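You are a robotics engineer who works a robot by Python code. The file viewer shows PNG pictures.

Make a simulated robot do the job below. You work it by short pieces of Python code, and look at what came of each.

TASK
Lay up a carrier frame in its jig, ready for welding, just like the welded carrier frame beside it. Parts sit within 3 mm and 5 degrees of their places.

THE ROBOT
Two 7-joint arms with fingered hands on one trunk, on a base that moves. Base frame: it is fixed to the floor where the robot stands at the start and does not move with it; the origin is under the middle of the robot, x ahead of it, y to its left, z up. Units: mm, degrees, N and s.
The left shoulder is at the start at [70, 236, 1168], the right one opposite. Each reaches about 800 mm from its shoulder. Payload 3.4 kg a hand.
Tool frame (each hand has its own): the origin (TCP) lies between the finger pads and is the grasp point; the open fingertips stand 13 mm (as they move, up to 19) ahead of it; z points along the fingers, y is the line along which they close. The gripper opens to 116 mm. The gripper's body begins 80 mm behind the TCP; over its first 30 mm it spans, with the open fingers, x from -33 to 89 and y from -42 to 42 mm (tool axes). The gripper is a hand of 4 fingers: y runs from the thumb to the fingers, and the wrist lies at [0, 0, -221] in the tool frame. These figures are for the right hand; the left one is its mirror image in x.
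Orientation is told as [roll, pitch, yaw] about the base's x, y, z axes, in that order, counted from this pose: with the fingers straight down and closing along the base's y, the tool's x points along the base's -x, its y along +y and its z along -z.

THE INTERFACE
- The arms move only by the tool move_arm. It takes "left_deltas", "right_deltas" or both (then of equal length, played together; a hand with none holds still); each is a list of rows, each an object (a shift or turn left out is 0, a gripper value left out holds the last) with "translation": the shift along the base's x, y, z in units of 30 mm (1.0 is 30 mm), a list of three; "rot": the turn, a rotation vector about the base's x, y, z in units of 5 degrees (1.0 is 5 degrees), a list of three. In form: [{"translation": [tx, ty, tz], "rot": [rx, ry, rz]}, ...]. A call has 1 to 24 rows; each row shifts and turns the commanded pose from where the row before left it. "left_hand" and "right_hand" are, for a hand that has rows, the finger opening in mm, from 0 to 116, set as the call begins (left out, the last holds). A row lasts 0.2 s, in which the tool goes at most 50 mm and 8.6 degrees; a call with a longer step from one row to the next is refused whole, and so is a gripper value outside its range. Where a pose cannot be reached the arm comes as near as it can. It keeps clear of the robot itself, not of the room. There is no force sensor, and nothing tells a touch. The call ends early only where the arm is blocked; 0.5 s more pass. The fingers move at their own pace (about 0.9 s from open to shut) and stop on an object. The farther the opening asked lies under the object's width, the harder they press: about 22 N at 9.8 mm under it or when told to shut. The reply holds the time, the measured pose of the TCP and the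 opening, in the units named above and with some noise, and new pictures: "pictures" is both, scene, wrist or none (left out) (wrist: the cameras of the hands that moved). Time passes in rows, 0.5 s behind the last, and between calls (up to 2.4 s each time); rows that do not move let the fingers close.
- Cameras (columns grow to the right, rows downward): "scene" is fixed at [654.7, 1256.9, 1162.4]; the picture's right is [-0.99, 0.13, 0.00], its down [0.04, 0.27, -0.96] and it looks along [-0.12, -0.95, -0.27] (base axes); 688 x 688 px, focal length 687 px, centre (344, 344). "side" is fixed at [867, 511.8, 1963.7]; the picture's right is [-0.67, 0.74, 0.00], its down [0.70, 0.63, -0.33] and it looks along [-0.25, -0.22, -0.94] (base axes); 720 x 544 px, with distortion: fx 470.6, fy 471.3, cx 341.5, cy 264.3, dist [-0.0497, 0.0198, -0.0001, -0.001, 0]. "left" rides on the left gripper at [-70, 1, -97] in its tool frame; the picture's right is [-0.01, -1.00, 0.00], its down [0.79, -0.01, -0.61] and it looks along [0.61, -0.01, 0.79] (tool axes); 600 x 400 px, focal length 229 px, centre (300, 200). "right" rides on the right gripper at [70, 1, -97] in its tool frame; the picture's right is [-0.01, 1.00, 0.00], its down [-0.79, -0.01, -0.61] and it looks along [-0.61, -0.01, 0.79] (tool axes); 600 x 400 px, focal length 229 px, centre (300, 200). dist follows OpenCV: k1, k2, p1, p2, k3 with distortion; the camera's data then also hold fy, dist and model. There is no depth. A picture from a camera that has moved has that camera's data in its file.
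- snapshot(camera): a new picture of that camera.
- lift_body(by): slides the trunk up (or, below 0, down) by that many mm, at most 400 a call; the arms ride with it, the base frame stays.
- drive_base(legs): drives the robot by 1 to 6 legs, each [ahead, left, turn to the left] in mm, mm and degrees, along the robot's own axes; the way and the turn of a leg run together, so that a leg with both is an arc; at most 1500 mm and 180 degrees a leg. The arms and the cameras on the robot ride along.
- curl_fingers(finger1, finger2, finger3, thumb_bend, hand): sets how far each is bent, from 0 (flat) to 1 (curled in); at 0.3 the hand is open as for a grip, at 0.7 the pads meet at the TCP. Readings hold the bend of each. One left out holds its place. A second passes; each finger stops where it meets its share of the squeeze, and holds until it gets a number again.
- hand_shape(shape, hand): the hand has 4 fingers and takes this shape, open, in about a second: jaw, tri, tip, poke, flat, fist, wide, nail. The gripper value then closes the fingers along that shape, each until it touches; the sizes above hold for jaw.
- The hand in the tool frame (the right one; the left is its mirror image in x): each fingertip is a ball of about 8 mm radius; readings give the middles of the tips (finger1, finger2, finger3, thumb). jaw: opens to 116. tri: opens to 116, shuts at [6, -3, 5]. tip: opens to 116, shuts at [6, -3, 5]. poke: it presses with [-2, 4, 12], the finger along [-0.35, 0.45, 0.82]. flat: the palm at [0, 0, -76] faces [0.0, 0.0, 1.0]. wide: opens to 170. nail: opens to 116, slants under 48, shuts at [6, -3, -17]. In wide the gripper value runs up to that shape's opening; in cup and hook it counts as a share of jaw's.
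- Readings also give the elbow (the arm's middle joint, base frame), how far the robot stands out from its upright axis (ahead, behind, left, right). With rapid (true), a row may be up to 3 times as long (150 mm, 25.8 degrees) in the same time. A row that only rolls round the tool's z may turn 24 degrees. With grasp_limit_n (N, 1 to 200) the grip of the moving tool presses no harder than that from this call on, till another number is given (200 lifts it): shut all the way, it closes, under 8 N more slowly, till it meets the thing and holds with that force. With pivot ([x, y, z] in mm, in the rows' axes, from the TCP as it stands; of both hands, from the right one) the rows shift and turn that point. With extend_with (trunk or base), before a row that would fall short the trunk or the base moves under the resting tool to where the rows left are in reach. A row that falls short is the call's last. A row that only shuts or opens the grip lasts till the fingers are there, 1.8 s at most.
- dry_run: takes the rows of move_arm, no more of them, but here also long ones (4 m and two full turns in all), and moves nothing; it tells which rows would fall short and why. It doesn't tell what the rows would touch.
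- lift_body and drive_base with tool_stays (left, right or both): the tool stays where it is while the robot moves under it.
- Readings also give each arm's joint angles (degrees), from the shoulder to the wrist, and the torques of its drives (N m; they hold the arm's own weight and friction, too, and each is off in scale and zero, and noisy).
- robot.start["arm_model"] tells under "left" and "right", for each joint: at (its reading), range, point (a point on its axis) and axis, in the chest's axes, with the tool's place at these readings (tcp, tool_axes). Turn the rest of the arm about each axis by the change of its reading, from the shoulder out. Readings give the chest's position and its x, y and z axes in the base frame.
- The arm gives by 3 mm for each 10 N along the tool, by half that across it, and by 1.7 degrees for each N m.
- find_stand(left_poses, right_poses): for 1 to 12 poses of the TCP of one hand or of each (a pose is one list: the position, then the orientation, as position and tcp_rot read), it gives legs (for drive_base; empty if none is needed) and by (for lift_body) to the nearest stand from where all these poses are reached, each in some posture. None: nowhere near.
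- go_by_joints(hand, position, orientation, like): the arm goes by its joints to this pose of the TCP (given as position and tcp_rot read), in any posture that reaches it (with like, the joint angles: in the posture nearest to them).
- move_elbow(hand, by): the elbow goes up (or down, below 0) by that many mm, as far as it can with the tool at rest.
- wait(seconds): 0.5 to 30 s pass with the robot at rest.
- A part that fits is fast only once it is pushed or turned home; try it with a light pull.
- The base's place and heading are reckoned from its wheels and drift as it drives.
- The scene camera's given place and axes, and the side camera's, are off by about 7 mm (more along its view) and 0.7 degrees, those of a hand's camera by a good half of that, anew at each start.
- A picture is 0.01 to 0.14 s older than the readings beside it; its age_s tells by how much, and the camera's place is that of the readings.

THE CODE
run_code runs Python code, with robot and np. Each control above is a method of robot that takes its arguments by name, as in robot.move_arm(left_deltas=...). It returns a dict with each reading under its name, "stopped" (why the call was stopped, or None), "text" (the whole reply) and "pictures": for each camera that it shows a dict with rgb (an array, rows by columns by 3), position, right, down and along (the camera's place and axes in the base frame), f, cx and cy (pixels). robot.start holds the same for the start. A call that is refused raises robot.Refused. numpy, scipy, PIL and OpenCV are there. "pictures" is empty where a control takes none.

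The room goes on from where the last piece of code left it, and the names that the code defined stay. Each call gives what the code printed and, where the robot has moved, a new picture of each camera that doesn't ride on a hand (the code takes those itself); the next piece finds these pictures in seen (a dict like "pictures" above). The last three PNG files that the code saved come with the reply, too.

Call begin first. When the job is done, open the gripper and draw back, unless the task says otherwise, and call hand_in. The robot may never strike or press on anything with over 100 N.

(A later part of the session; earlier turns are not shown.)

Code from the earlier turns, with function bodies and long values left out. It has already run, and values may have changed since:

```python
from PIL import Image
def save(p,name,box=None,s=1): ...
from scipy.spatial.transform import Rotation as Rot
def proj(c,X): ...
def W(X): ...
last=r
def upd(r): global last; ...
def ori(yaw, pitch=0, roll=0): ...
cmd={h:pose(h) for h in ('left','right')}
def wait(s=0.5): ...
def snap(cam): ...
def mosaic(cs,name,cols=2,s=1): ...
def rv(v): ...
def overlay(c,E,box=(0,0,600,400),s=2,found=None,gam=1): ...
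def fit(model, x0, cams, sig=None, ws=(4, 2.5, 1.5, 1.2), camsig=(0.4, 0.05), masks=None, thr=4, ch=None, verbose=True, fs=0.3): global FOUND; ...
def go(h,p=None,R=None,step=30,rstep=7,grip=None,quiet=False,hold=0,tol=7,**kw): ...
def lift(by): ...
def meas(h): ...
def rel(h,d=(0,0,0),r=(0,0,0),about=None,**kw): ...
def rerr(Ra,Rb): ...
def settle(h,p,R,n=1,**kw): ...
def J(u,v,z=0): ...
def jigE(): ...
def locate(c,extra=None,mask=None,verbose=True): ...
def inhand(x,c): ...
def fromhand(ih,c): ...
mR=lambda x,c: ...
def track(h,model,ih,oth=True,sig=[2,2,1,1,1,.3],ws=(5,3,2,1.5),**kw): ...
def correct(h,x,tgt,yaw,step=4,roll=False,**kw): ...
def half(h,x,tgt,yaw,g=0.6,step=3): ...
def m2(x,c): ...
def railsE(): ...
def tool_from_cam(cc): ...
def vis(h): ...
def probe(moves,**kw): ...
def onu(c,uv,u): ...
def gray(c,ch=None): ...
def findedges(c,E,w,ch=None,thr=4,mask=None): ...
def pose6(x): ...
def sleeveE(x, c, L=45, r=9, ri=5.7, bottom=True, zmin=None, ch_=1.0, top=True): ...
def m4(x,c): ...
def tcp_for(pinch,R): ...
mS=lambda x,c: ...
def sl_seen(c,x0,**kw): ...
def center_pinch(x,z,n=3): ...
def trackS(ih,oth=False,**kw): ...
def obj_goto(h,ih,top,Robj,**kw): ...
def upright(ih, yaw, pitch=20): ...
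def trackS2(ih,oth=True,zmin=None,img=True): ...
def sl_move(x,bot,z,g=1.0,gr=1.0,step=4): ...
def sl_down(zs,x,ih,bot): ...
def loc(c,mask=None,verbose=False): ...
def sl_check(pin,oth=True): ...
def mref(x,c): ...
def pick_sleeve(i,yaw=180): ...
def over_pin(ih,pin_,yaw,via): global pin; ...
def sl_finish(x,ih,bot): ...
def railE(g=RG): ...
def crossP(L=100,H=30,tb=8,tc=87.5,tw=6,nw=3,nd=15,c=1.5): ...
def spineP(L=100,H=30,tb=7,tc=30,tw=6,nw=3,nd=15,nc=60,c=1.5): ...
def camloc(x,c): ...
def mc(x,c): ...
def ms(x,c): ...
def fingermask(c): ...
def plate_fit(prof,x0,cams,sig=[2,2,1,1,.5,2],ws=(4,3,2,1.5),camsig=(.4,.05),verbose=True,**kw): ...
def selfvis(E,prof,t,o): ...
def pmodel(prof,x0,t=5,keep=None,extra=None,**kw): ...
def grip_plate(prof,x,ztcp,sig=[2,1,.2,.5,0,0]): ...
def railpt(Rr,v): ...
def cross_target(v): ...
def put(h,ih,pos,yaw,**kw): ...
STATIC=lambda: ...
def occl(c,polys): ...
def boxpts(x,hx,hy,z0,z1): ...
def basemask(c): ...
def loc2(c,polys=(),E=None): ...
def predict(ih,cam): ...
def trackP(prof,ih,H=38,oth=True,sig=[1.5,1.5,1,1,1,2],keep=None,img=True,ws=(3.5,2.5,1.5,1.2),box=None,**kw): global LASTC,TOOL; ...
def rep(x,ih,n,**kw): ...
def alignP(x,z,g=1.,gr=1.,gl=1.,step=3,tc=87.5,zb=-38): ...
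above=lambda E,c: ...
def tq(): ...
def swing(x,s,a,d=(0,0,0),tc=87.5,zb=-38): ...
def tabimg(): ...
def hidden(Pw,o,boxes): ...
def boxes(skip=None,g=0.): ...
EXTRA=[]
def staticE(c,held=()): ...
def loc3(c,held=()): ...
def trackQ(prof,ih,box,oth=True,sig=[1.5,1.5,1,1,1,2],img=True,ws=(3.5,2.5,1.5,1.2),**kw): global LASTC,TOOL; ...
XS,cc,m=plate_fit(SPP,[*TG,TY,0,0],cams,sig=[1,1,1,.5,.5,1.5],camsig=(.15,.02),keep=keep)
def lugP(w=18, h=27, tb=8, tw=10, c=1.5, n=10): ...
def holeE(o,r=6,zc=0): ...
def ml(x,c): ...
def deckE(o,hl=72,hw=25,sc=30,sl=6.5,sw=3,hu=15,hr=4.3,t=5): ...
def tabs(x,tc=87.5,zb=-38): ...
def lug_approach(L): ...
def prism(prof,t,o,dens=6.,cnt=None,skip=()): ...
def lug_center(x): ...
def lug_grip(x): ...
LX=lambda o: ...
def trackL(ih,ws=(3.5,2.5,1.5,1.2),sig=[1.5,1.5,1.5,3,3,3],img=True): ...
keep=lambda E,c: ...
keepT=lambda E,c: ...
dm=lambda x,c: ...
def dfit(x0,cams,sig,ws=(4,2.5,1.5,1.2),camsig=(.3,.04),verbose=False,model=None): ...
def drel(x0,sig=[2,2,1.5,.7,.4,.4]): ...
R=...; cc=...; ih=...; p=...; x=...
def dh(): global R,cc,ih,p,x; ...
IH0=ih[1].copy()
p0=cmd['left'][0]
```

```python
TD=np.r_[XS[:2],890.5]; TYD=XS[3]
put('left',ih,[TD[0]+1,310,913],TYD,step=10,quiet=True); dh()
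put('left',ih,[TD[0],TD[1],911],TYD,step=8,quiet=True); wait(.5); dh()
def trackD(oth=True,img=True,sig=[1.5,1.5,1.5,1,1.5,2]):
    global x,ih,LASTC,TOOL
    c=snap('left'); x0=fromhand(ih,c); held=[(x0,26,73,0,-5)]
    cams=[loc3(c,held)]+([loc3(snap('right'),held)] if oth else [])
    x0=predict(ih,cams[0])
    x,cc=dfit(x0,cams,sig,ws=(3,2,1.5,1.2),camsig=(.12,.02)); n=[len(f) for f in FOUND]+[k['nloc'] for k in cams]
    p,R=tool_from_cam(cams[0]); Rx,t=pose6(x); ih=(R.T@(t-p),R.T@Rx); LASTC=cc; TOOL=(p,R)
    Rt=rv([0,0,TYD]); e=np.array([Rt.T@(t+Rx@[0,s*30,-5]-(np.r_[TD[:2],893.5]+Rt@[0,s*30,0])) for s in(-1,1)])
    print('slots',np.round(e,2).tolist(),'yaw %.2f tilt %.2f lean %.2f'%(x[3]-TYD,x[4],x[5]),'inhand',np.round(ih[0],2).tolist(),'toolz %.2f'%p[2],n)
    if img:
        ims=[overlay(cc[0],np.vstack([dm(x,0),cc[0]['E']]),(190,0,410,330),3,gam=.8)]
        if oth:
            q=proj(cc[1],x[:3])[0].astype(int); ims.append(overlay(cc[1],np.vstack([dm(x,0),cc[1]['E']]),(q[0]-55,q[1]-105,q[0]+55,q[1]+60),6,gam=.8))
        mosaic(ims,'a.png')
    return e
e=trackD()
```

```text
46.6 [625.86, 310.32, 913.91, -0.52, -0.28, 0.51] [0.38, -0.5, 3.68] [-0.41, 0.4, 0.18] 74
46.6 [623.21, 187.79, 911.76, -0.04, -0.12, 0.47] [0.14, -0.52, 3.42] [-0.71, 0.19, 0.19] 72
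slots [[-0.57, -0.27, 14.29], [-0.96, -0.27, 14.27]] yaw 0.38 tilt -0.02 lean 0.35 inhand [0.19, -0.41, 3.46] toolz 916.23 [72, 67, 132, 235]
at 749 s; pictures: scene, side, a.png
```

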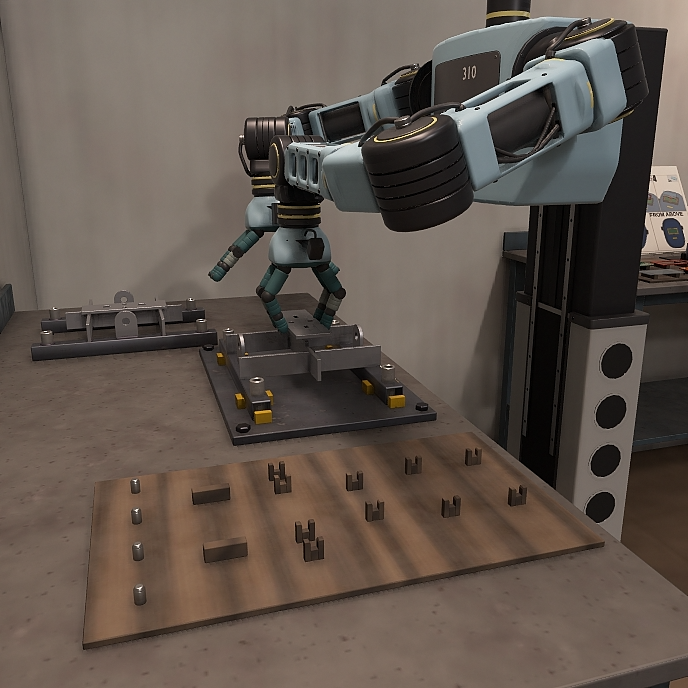

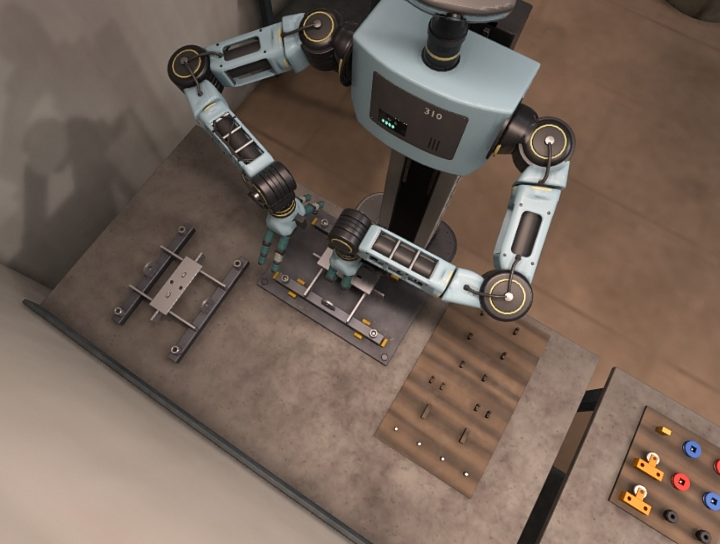

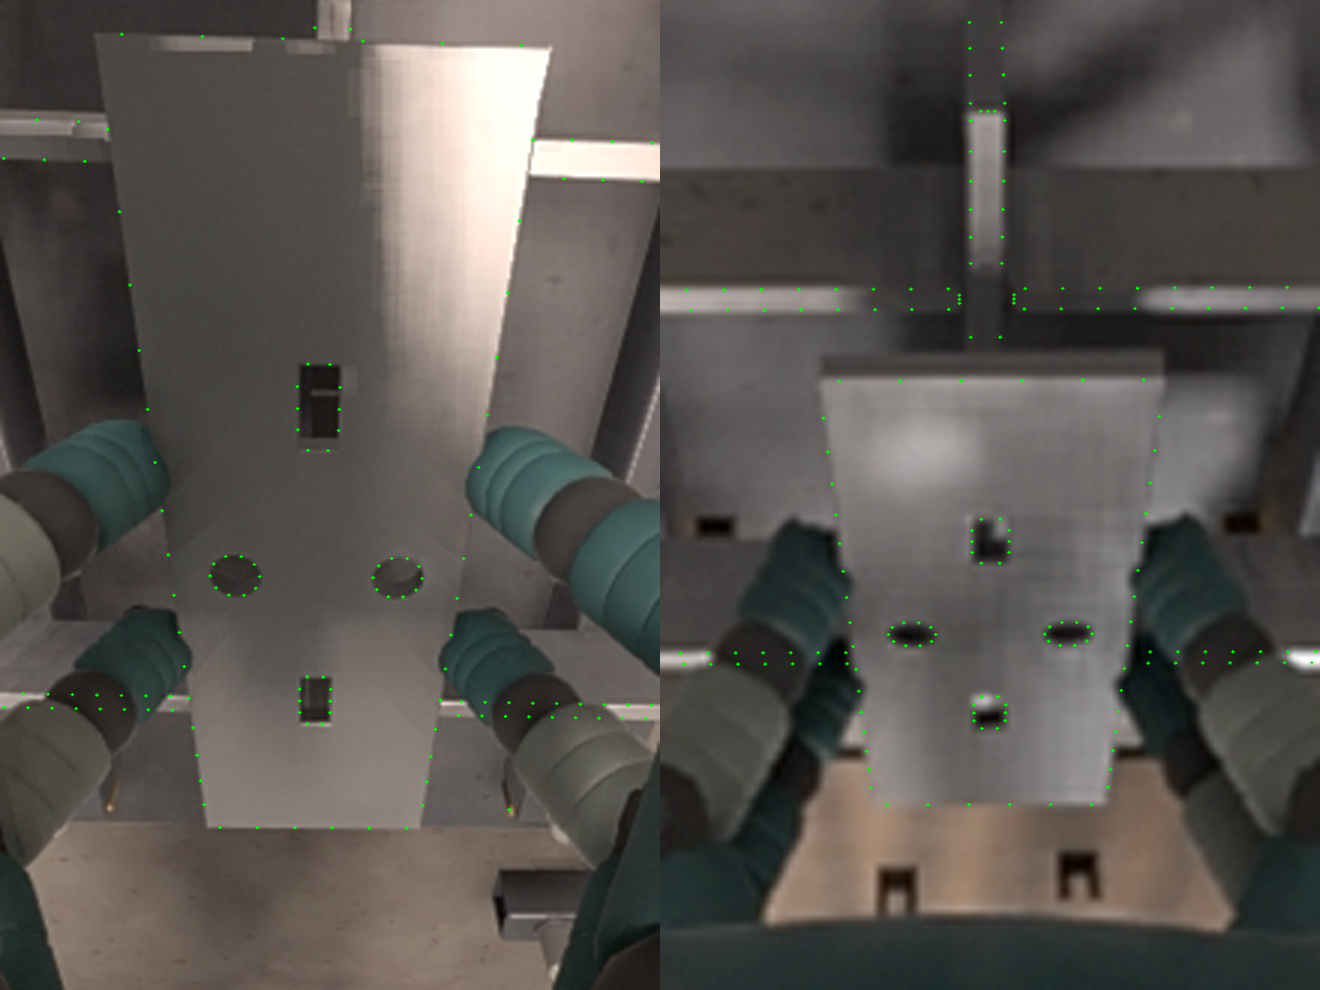

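```python
def alignD(e,z,g=1.,gr=1.,step=3):
    Rx,t=pose6(x); Rt=rv([0,0,TYD]); m_=e.mean(0)
    rel('left',Rt@[-m_[0]*g,-m_[1]*g,z-m_[2]],rerr(Rt,Rx)*gr,about=t,step=step,quiet=True)
alignD(e,5,g=.9,gr=.8); e=trackD(img=False)
alignD(e,1.5,g=.8,gr=.6,step=1.5); e=trackD()
```

```text
slots [[1.34, 0.14, 4.6], [1.43, 0.14, 4.66]] yaw -0.09 tilt 0.06 lean 0.21 inhand [0.23, -0.49, 3.46] toolz 906.58 [69, 71, 125, 219]
slots [[0.39, -0.85, 2.19], [0.51, -0.85, 2.2]] yaw -0.11 tilt 0.01 lean 0.13 inhand [0.22, -0.45, 3.41] toolz 904.10 [74, 70, 126, 217]
at 751 s; pictures: scene, side, a.png
```

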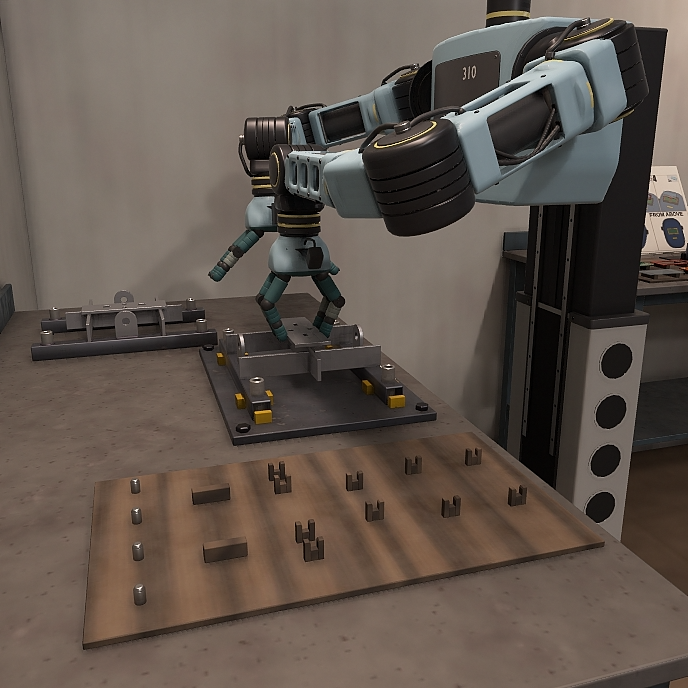

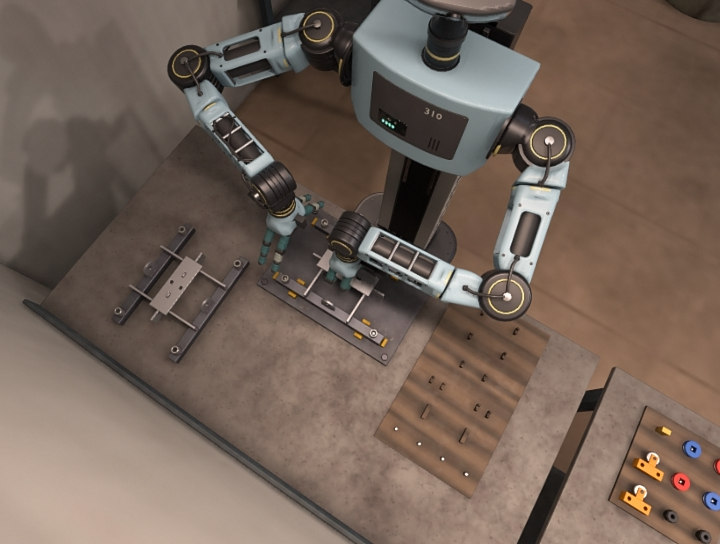

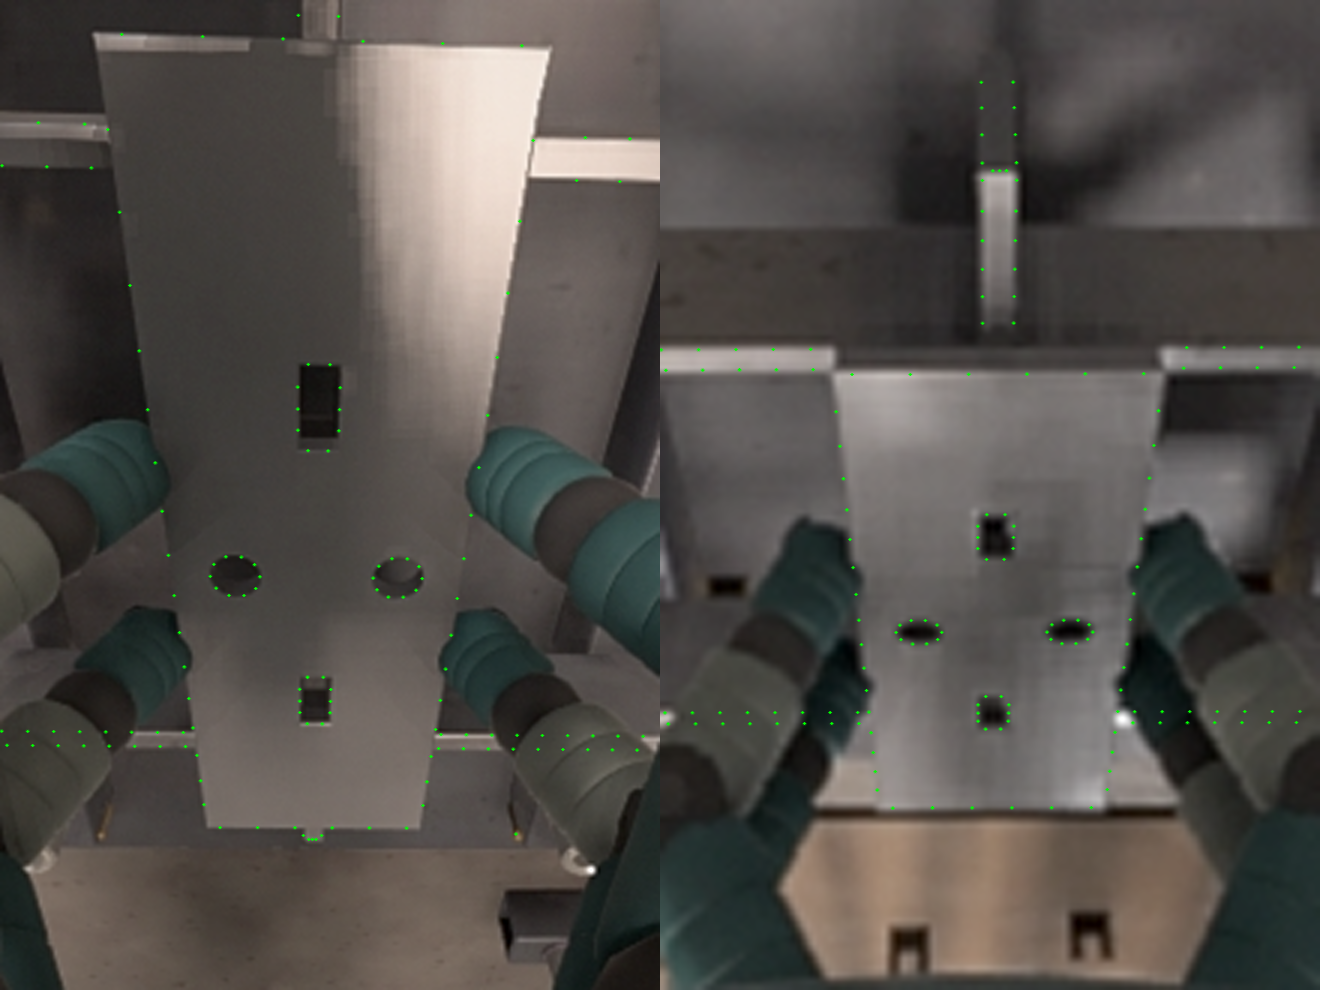

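```python
for i in range(4):
    alignD(e,0.8,g=.8,gr=0,step=1.); e=trackD(img=False)
    if np.abs(e[:,0]).max()<0.35 and abs(e[0,1])<0.9: break
print(tq())
if np.abs(e[:,0]).max()<0.35:
    rel('left',[0,0,-1.6-e[:,2].mean()],step=1,quiet=True); print(tq())
e=trackD()
```

```text
slots [[-0.11, 0.01, 1.64], [-0.02, 0.01, 1.72]] yaw -0.09 tilt 0.07 lean 0.17 inhand [0.21, -0.42, 3.38] toolz 903.56 [73, 70, 122, 219]
[11.4, -0.3, 6.7, 3.4, -0.0, 0.1, -0.0]
[10.0, 0.0, 5.3, 2.4, -0.1, 0.1, -0.1]
slots [[-0.95, 0.01, 0.29], [-0.85, 0.01, 0.34]] yaw -0.10 tilt 0.05 lean -0.13 inhand [0.23, -0.43, 2.95] toolz 901.76 [73, 68, 127, 225]
at 752 s; pictures: scene, side, a.png
```

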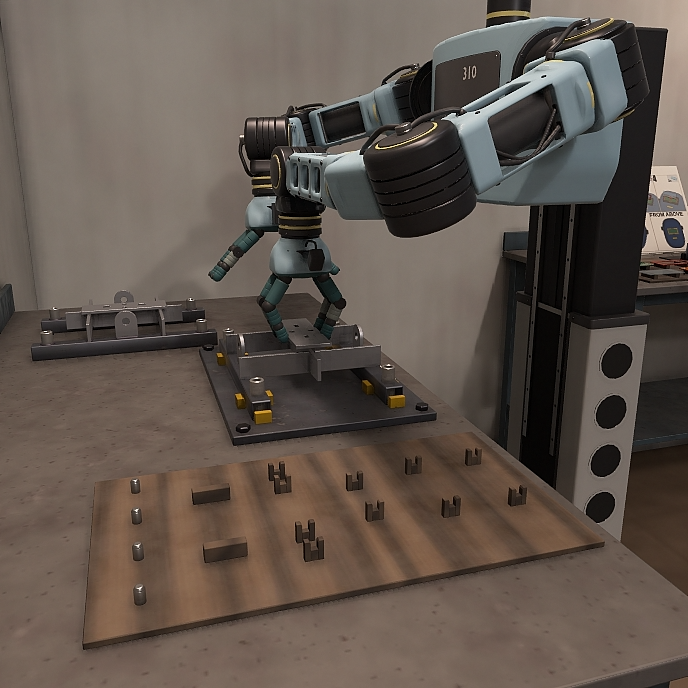

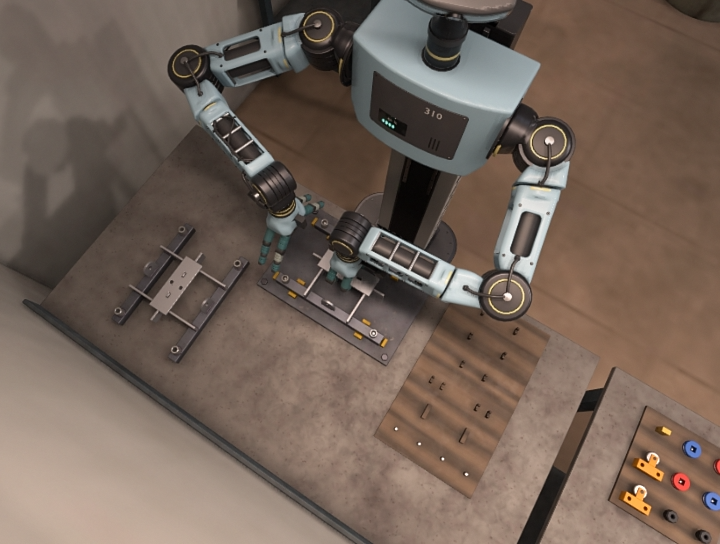

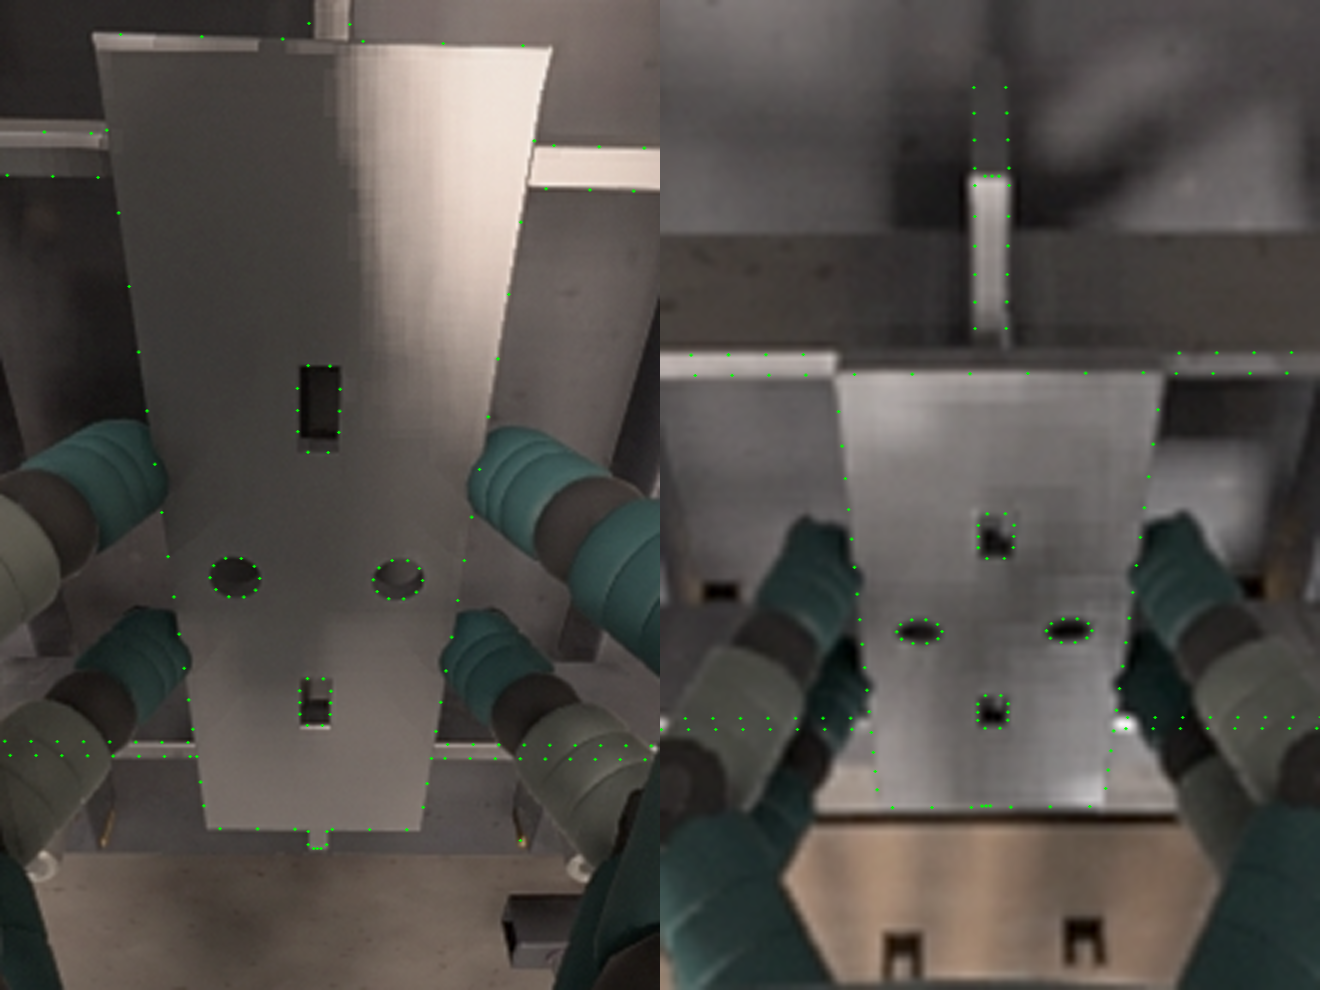

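```python
for i in range(4):
    du=-np.sign(e[:,0].mean())*0.7
    rel('left',[du,0,0],step=0.35,quiet=True); print(tq()); e=trackD(img=False)
    if e[:,2].max()<-0.4 or np.abs(e[:,0]).max()<0.3: break
e=trackD()
```

```text
[9.9, -0.5, 5.2, 2.5, -0.0, -0.1, -0.1]
slots [[-0.92, -0.09, 0.25], [-0.85, -0.09, 0.23]] yaw -0.07 tilt -0.01 lean -0.07 inhand [0.21, -0.43, 2.68] toolz 901.41 [74, 70, 128, 226]
[10.7, -0.3, 5.3, 1.6, -0.2, 0.0, -0.1]
slots [[-0.64, 0.03, 0.25], [-0.52, 0.03, 0.22]] yaw -0.11 tilt -0.04 lean -0.13 inhand [0.22, -0.27, 2.61] toolz 901.35 [73, 70, 126, 225]
[10.5, 0.1, 5.4, 1.4, -0.3, 0.0, -0.1]
slots [[-0.59, 0.05, 0.25], [-0.43, 0.05, 0.22]] yaw -0.16 tilt -0.03 lean -0.02 inhand [0.22, -0.24, 2.62] toolz 901.36 [73, 67, 120, 220]
[12.4, -1.0, 7.0, 2.7, -0.2, 0.0, -0.1]
slots [[0.82, -0.31, -2.55], [0.93, -0.31, -2.75]] yaw -0.11 tilt -0.19 lean -0.05 inhand [0.14, -0.13, 3.31] toolz 899.16 [72, 71, 123, 225]
slots [[0.84, -0.31, -2.56], [0.94, -0.31, -2.77]] yaw -0.10 tilt -0.20 lean -0.07 inhand [0.14, -0.15, 3.33] toolz 899.16 [71, 71, 123, 226]
at 756 s; pictures: scene, side, a.png
```

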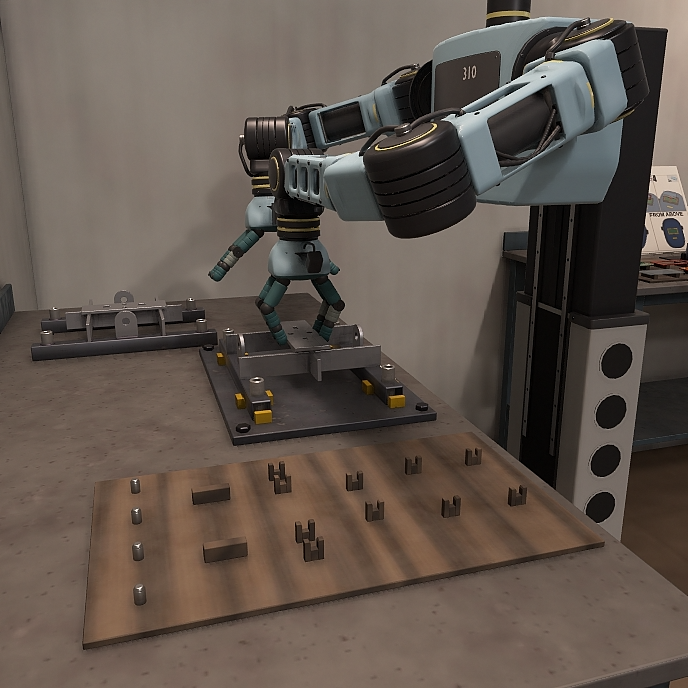

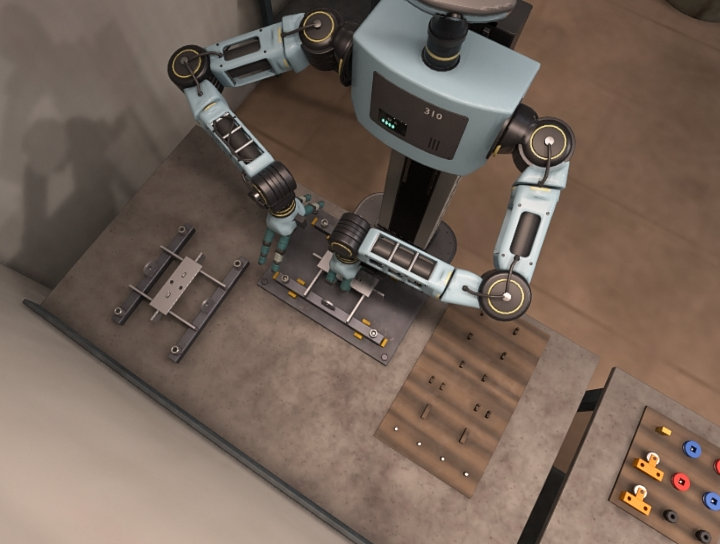

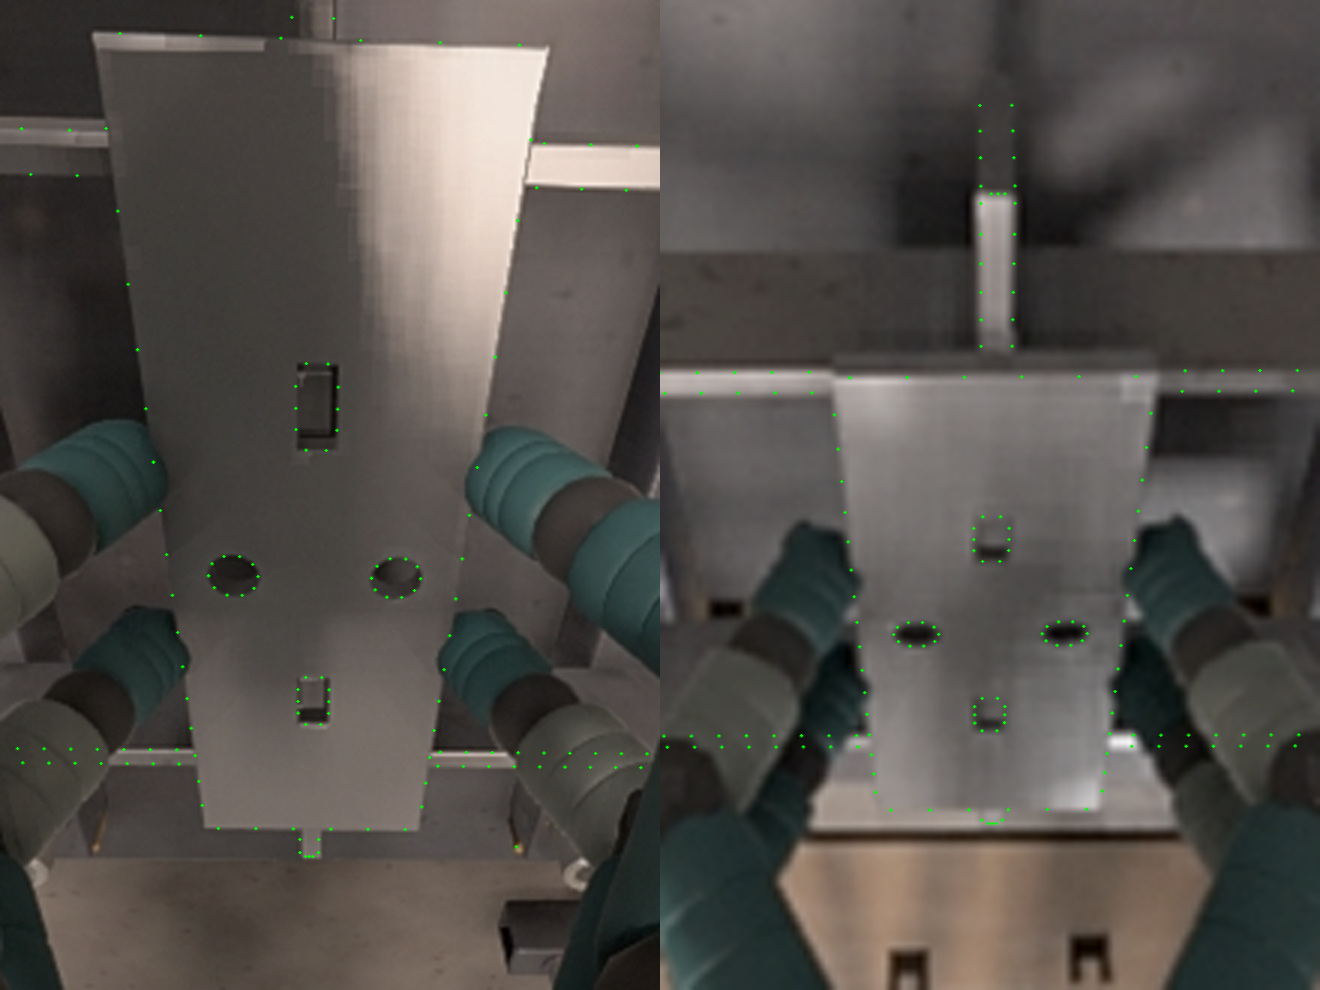

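```python
rel('left',[-1.2,0.2,-2.8],step=1,quiet=True); print(tq()); e=trackD(img=False)
rel('left',[-0.5*e[:,0].mean(),0,-8.2-e[:,2].mean()],step=1,quiet=True); print(tq()); e=trackD()
```

```text
[11.4, -1.0, 6.7, 2.9, -0.1, 0.0, -0.1]
slots [[0.39, -0.06, -5.76], [0.66, -0.06, -5.87]] yaw -0.26 tilt -0.10 lean -0.06 inhand [0.23, -0.15, 3.37] toolz 896.06 [67, 66, 148, 233]
[11.5, -0.4, 6.4, 2.8, -0.1, 0.2, -0.0]
slots [[-0.21, -0.02, -7.67], [0.1, -0.02, -7.66]] yaw -0.30 tilt 0.01 lean 0.17 inhand [0.46, -0.15, 3.32] toolz 894.16 [74, 66, 152, 237]
at 758 s; pictures: scene, side, a.png
```

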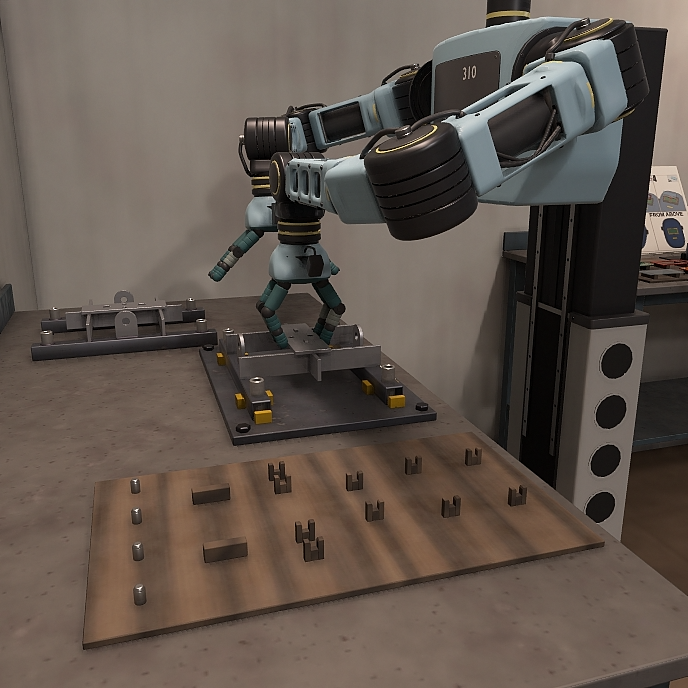

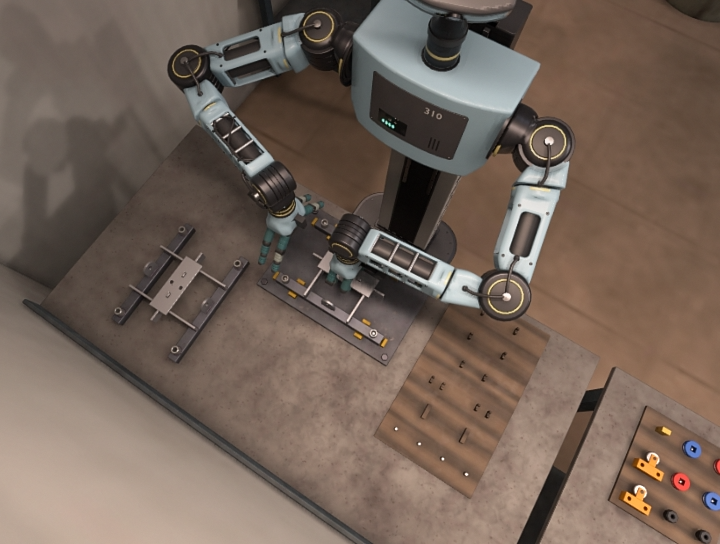

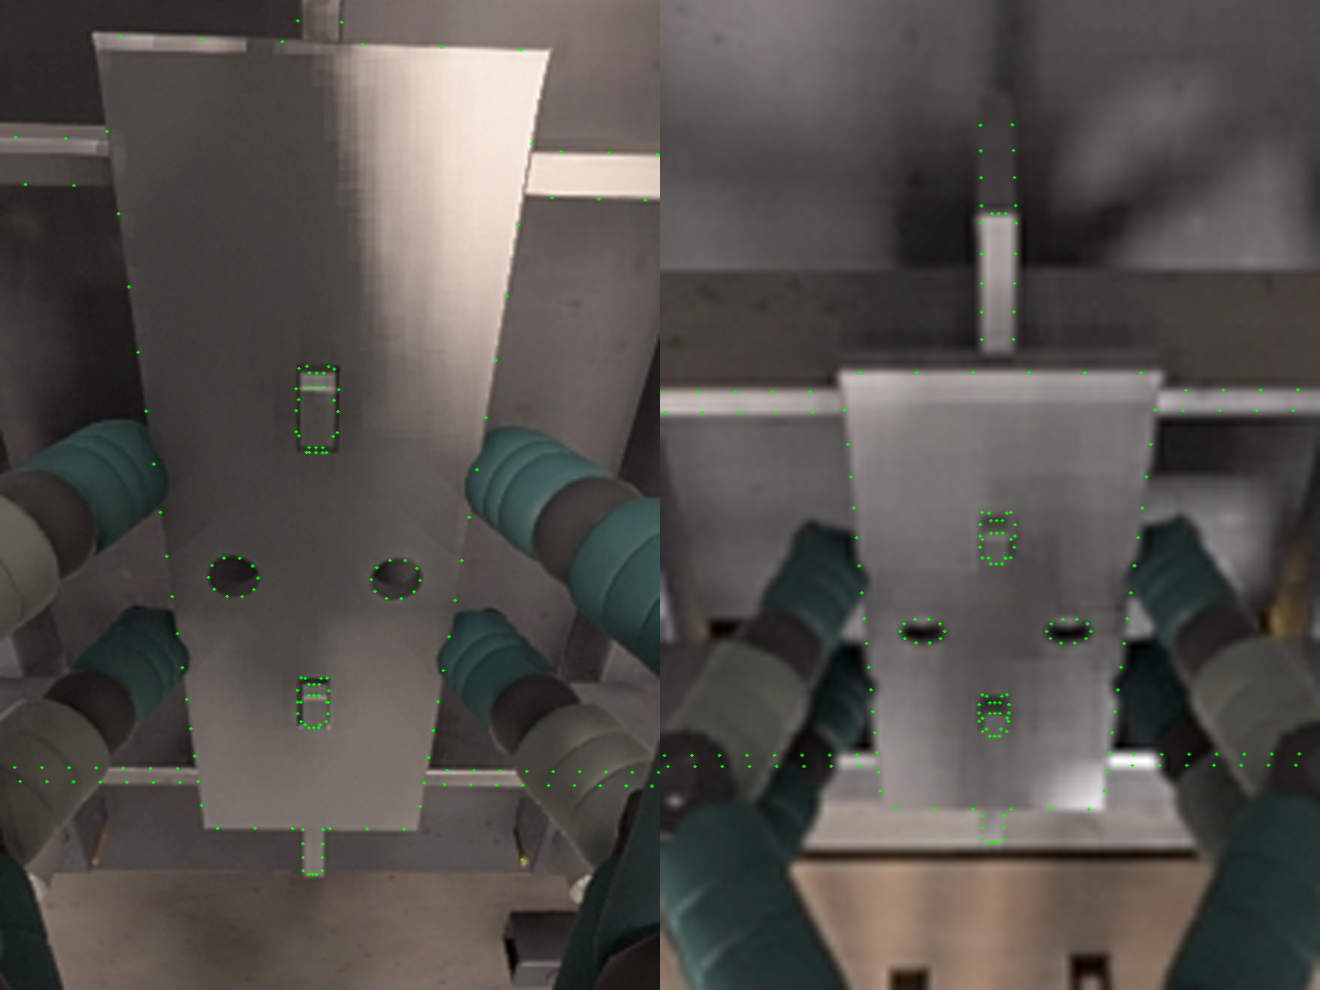

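```python
rel('left',[0,0,-0.8],step=1,quiet=True); e=trackD(img=False)
go('left',grip=51,hold=3,quiet=True); go('left',grip=62,hold=3,quiet=True); e=trackD(); DECK=x.copy(); print(DECK)
rel('left',[0,0,30],step=6,quiet=True); rel('left',[0,0,45],step=15)
```

```text
slots [[-0.27, 0.65, -7.6], [-0.06, 0.65, -7.76]] yaw -0.21 tilt -0.15 lean 0.30 inhand [0.25, -0.22, 2.95] toolz 893.77 [66, 66, 146, 237]
slots [[-0.34, 0.66, -7.66], [-0.08, 0.66, -7.72]] yaw -0.24 tilt -0.05 lean 0.18 inhand [-0.17, -0.2, 1.51] toolz 892.32 [74, 72, 138, 240]
[623.6 189.1 890.8  -0.7  -0.1   0.2]
left p [623.2 188.9 967.3] rpy [-0.6 -0.3 90. ] err [-0.6 -0.9  0.7] [-0.3  0.1  0.1] grip 60.3 q [71, 21, -81, 112, -106, 99, 89] stop None
at 764 s; pictures: scene, side, a.png
```

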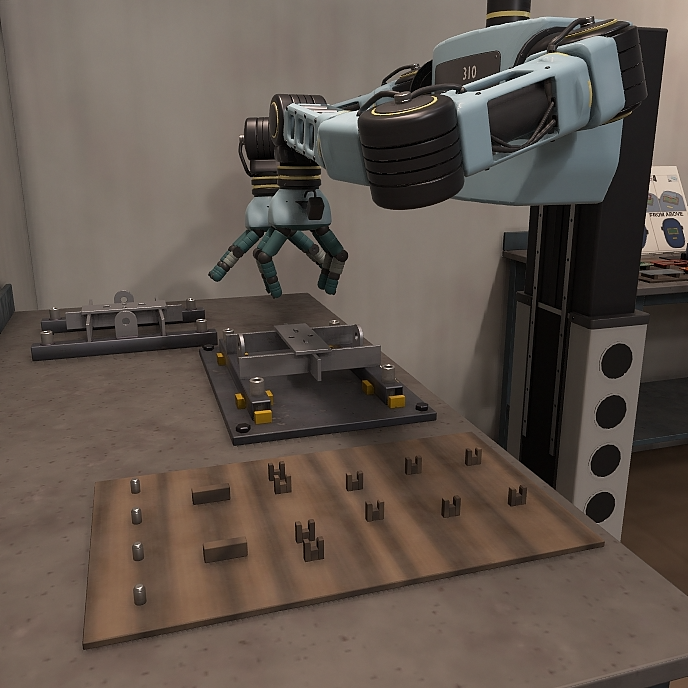

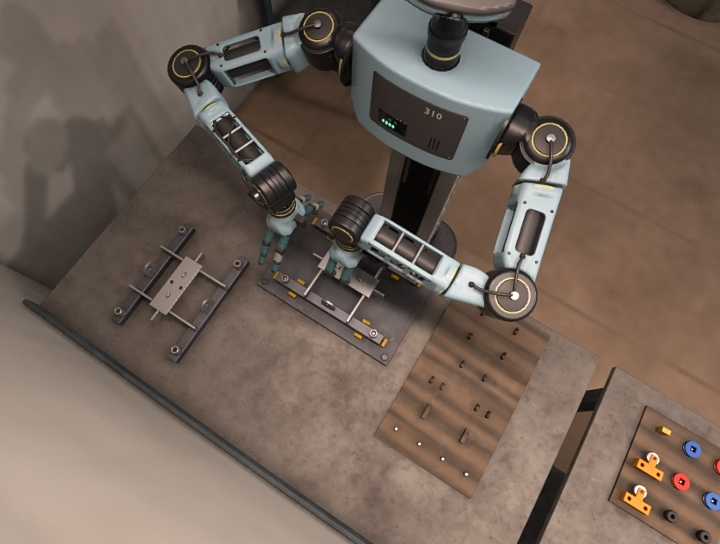

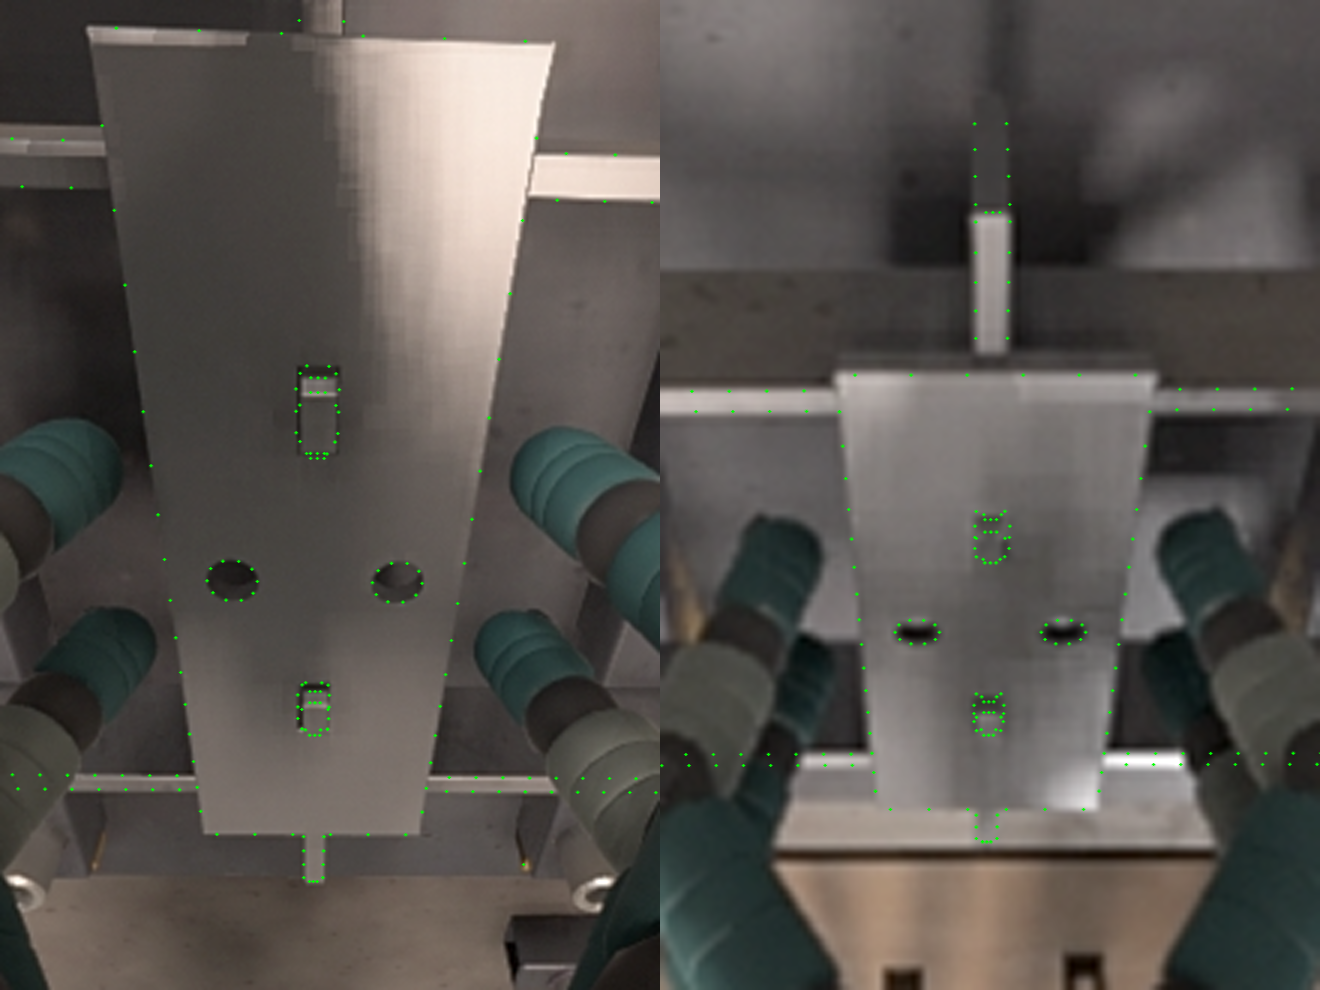

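```python
go('left',[623,320,985],ori(90),step=20,quiet=True); upd(robot.hand_shape(shape='wide',hand='left')); wait(.5)
go('right',[625,50,975],ori(90,0),step=15,quiet=True); wait(.5)
EXTRA.append((DECK,26,73,0,-5))
cl=snap('left'); cr=snap('right'); views=[loc3(cl),loc3(cr)]
save(np.array(Image.fromarray(cl['rgb'][0:330,130:470]).resize((340*4,330*4),Image.BICUBIC)),'a.png')
save(np.array(Image.fromarray(cr['rgb'][0:330,130:470]).resize((340*4,330*4),Image.BICUBIC)),'b.png')
```

```text
at 770 s; pictures: scene, side, a.png, b.png
```

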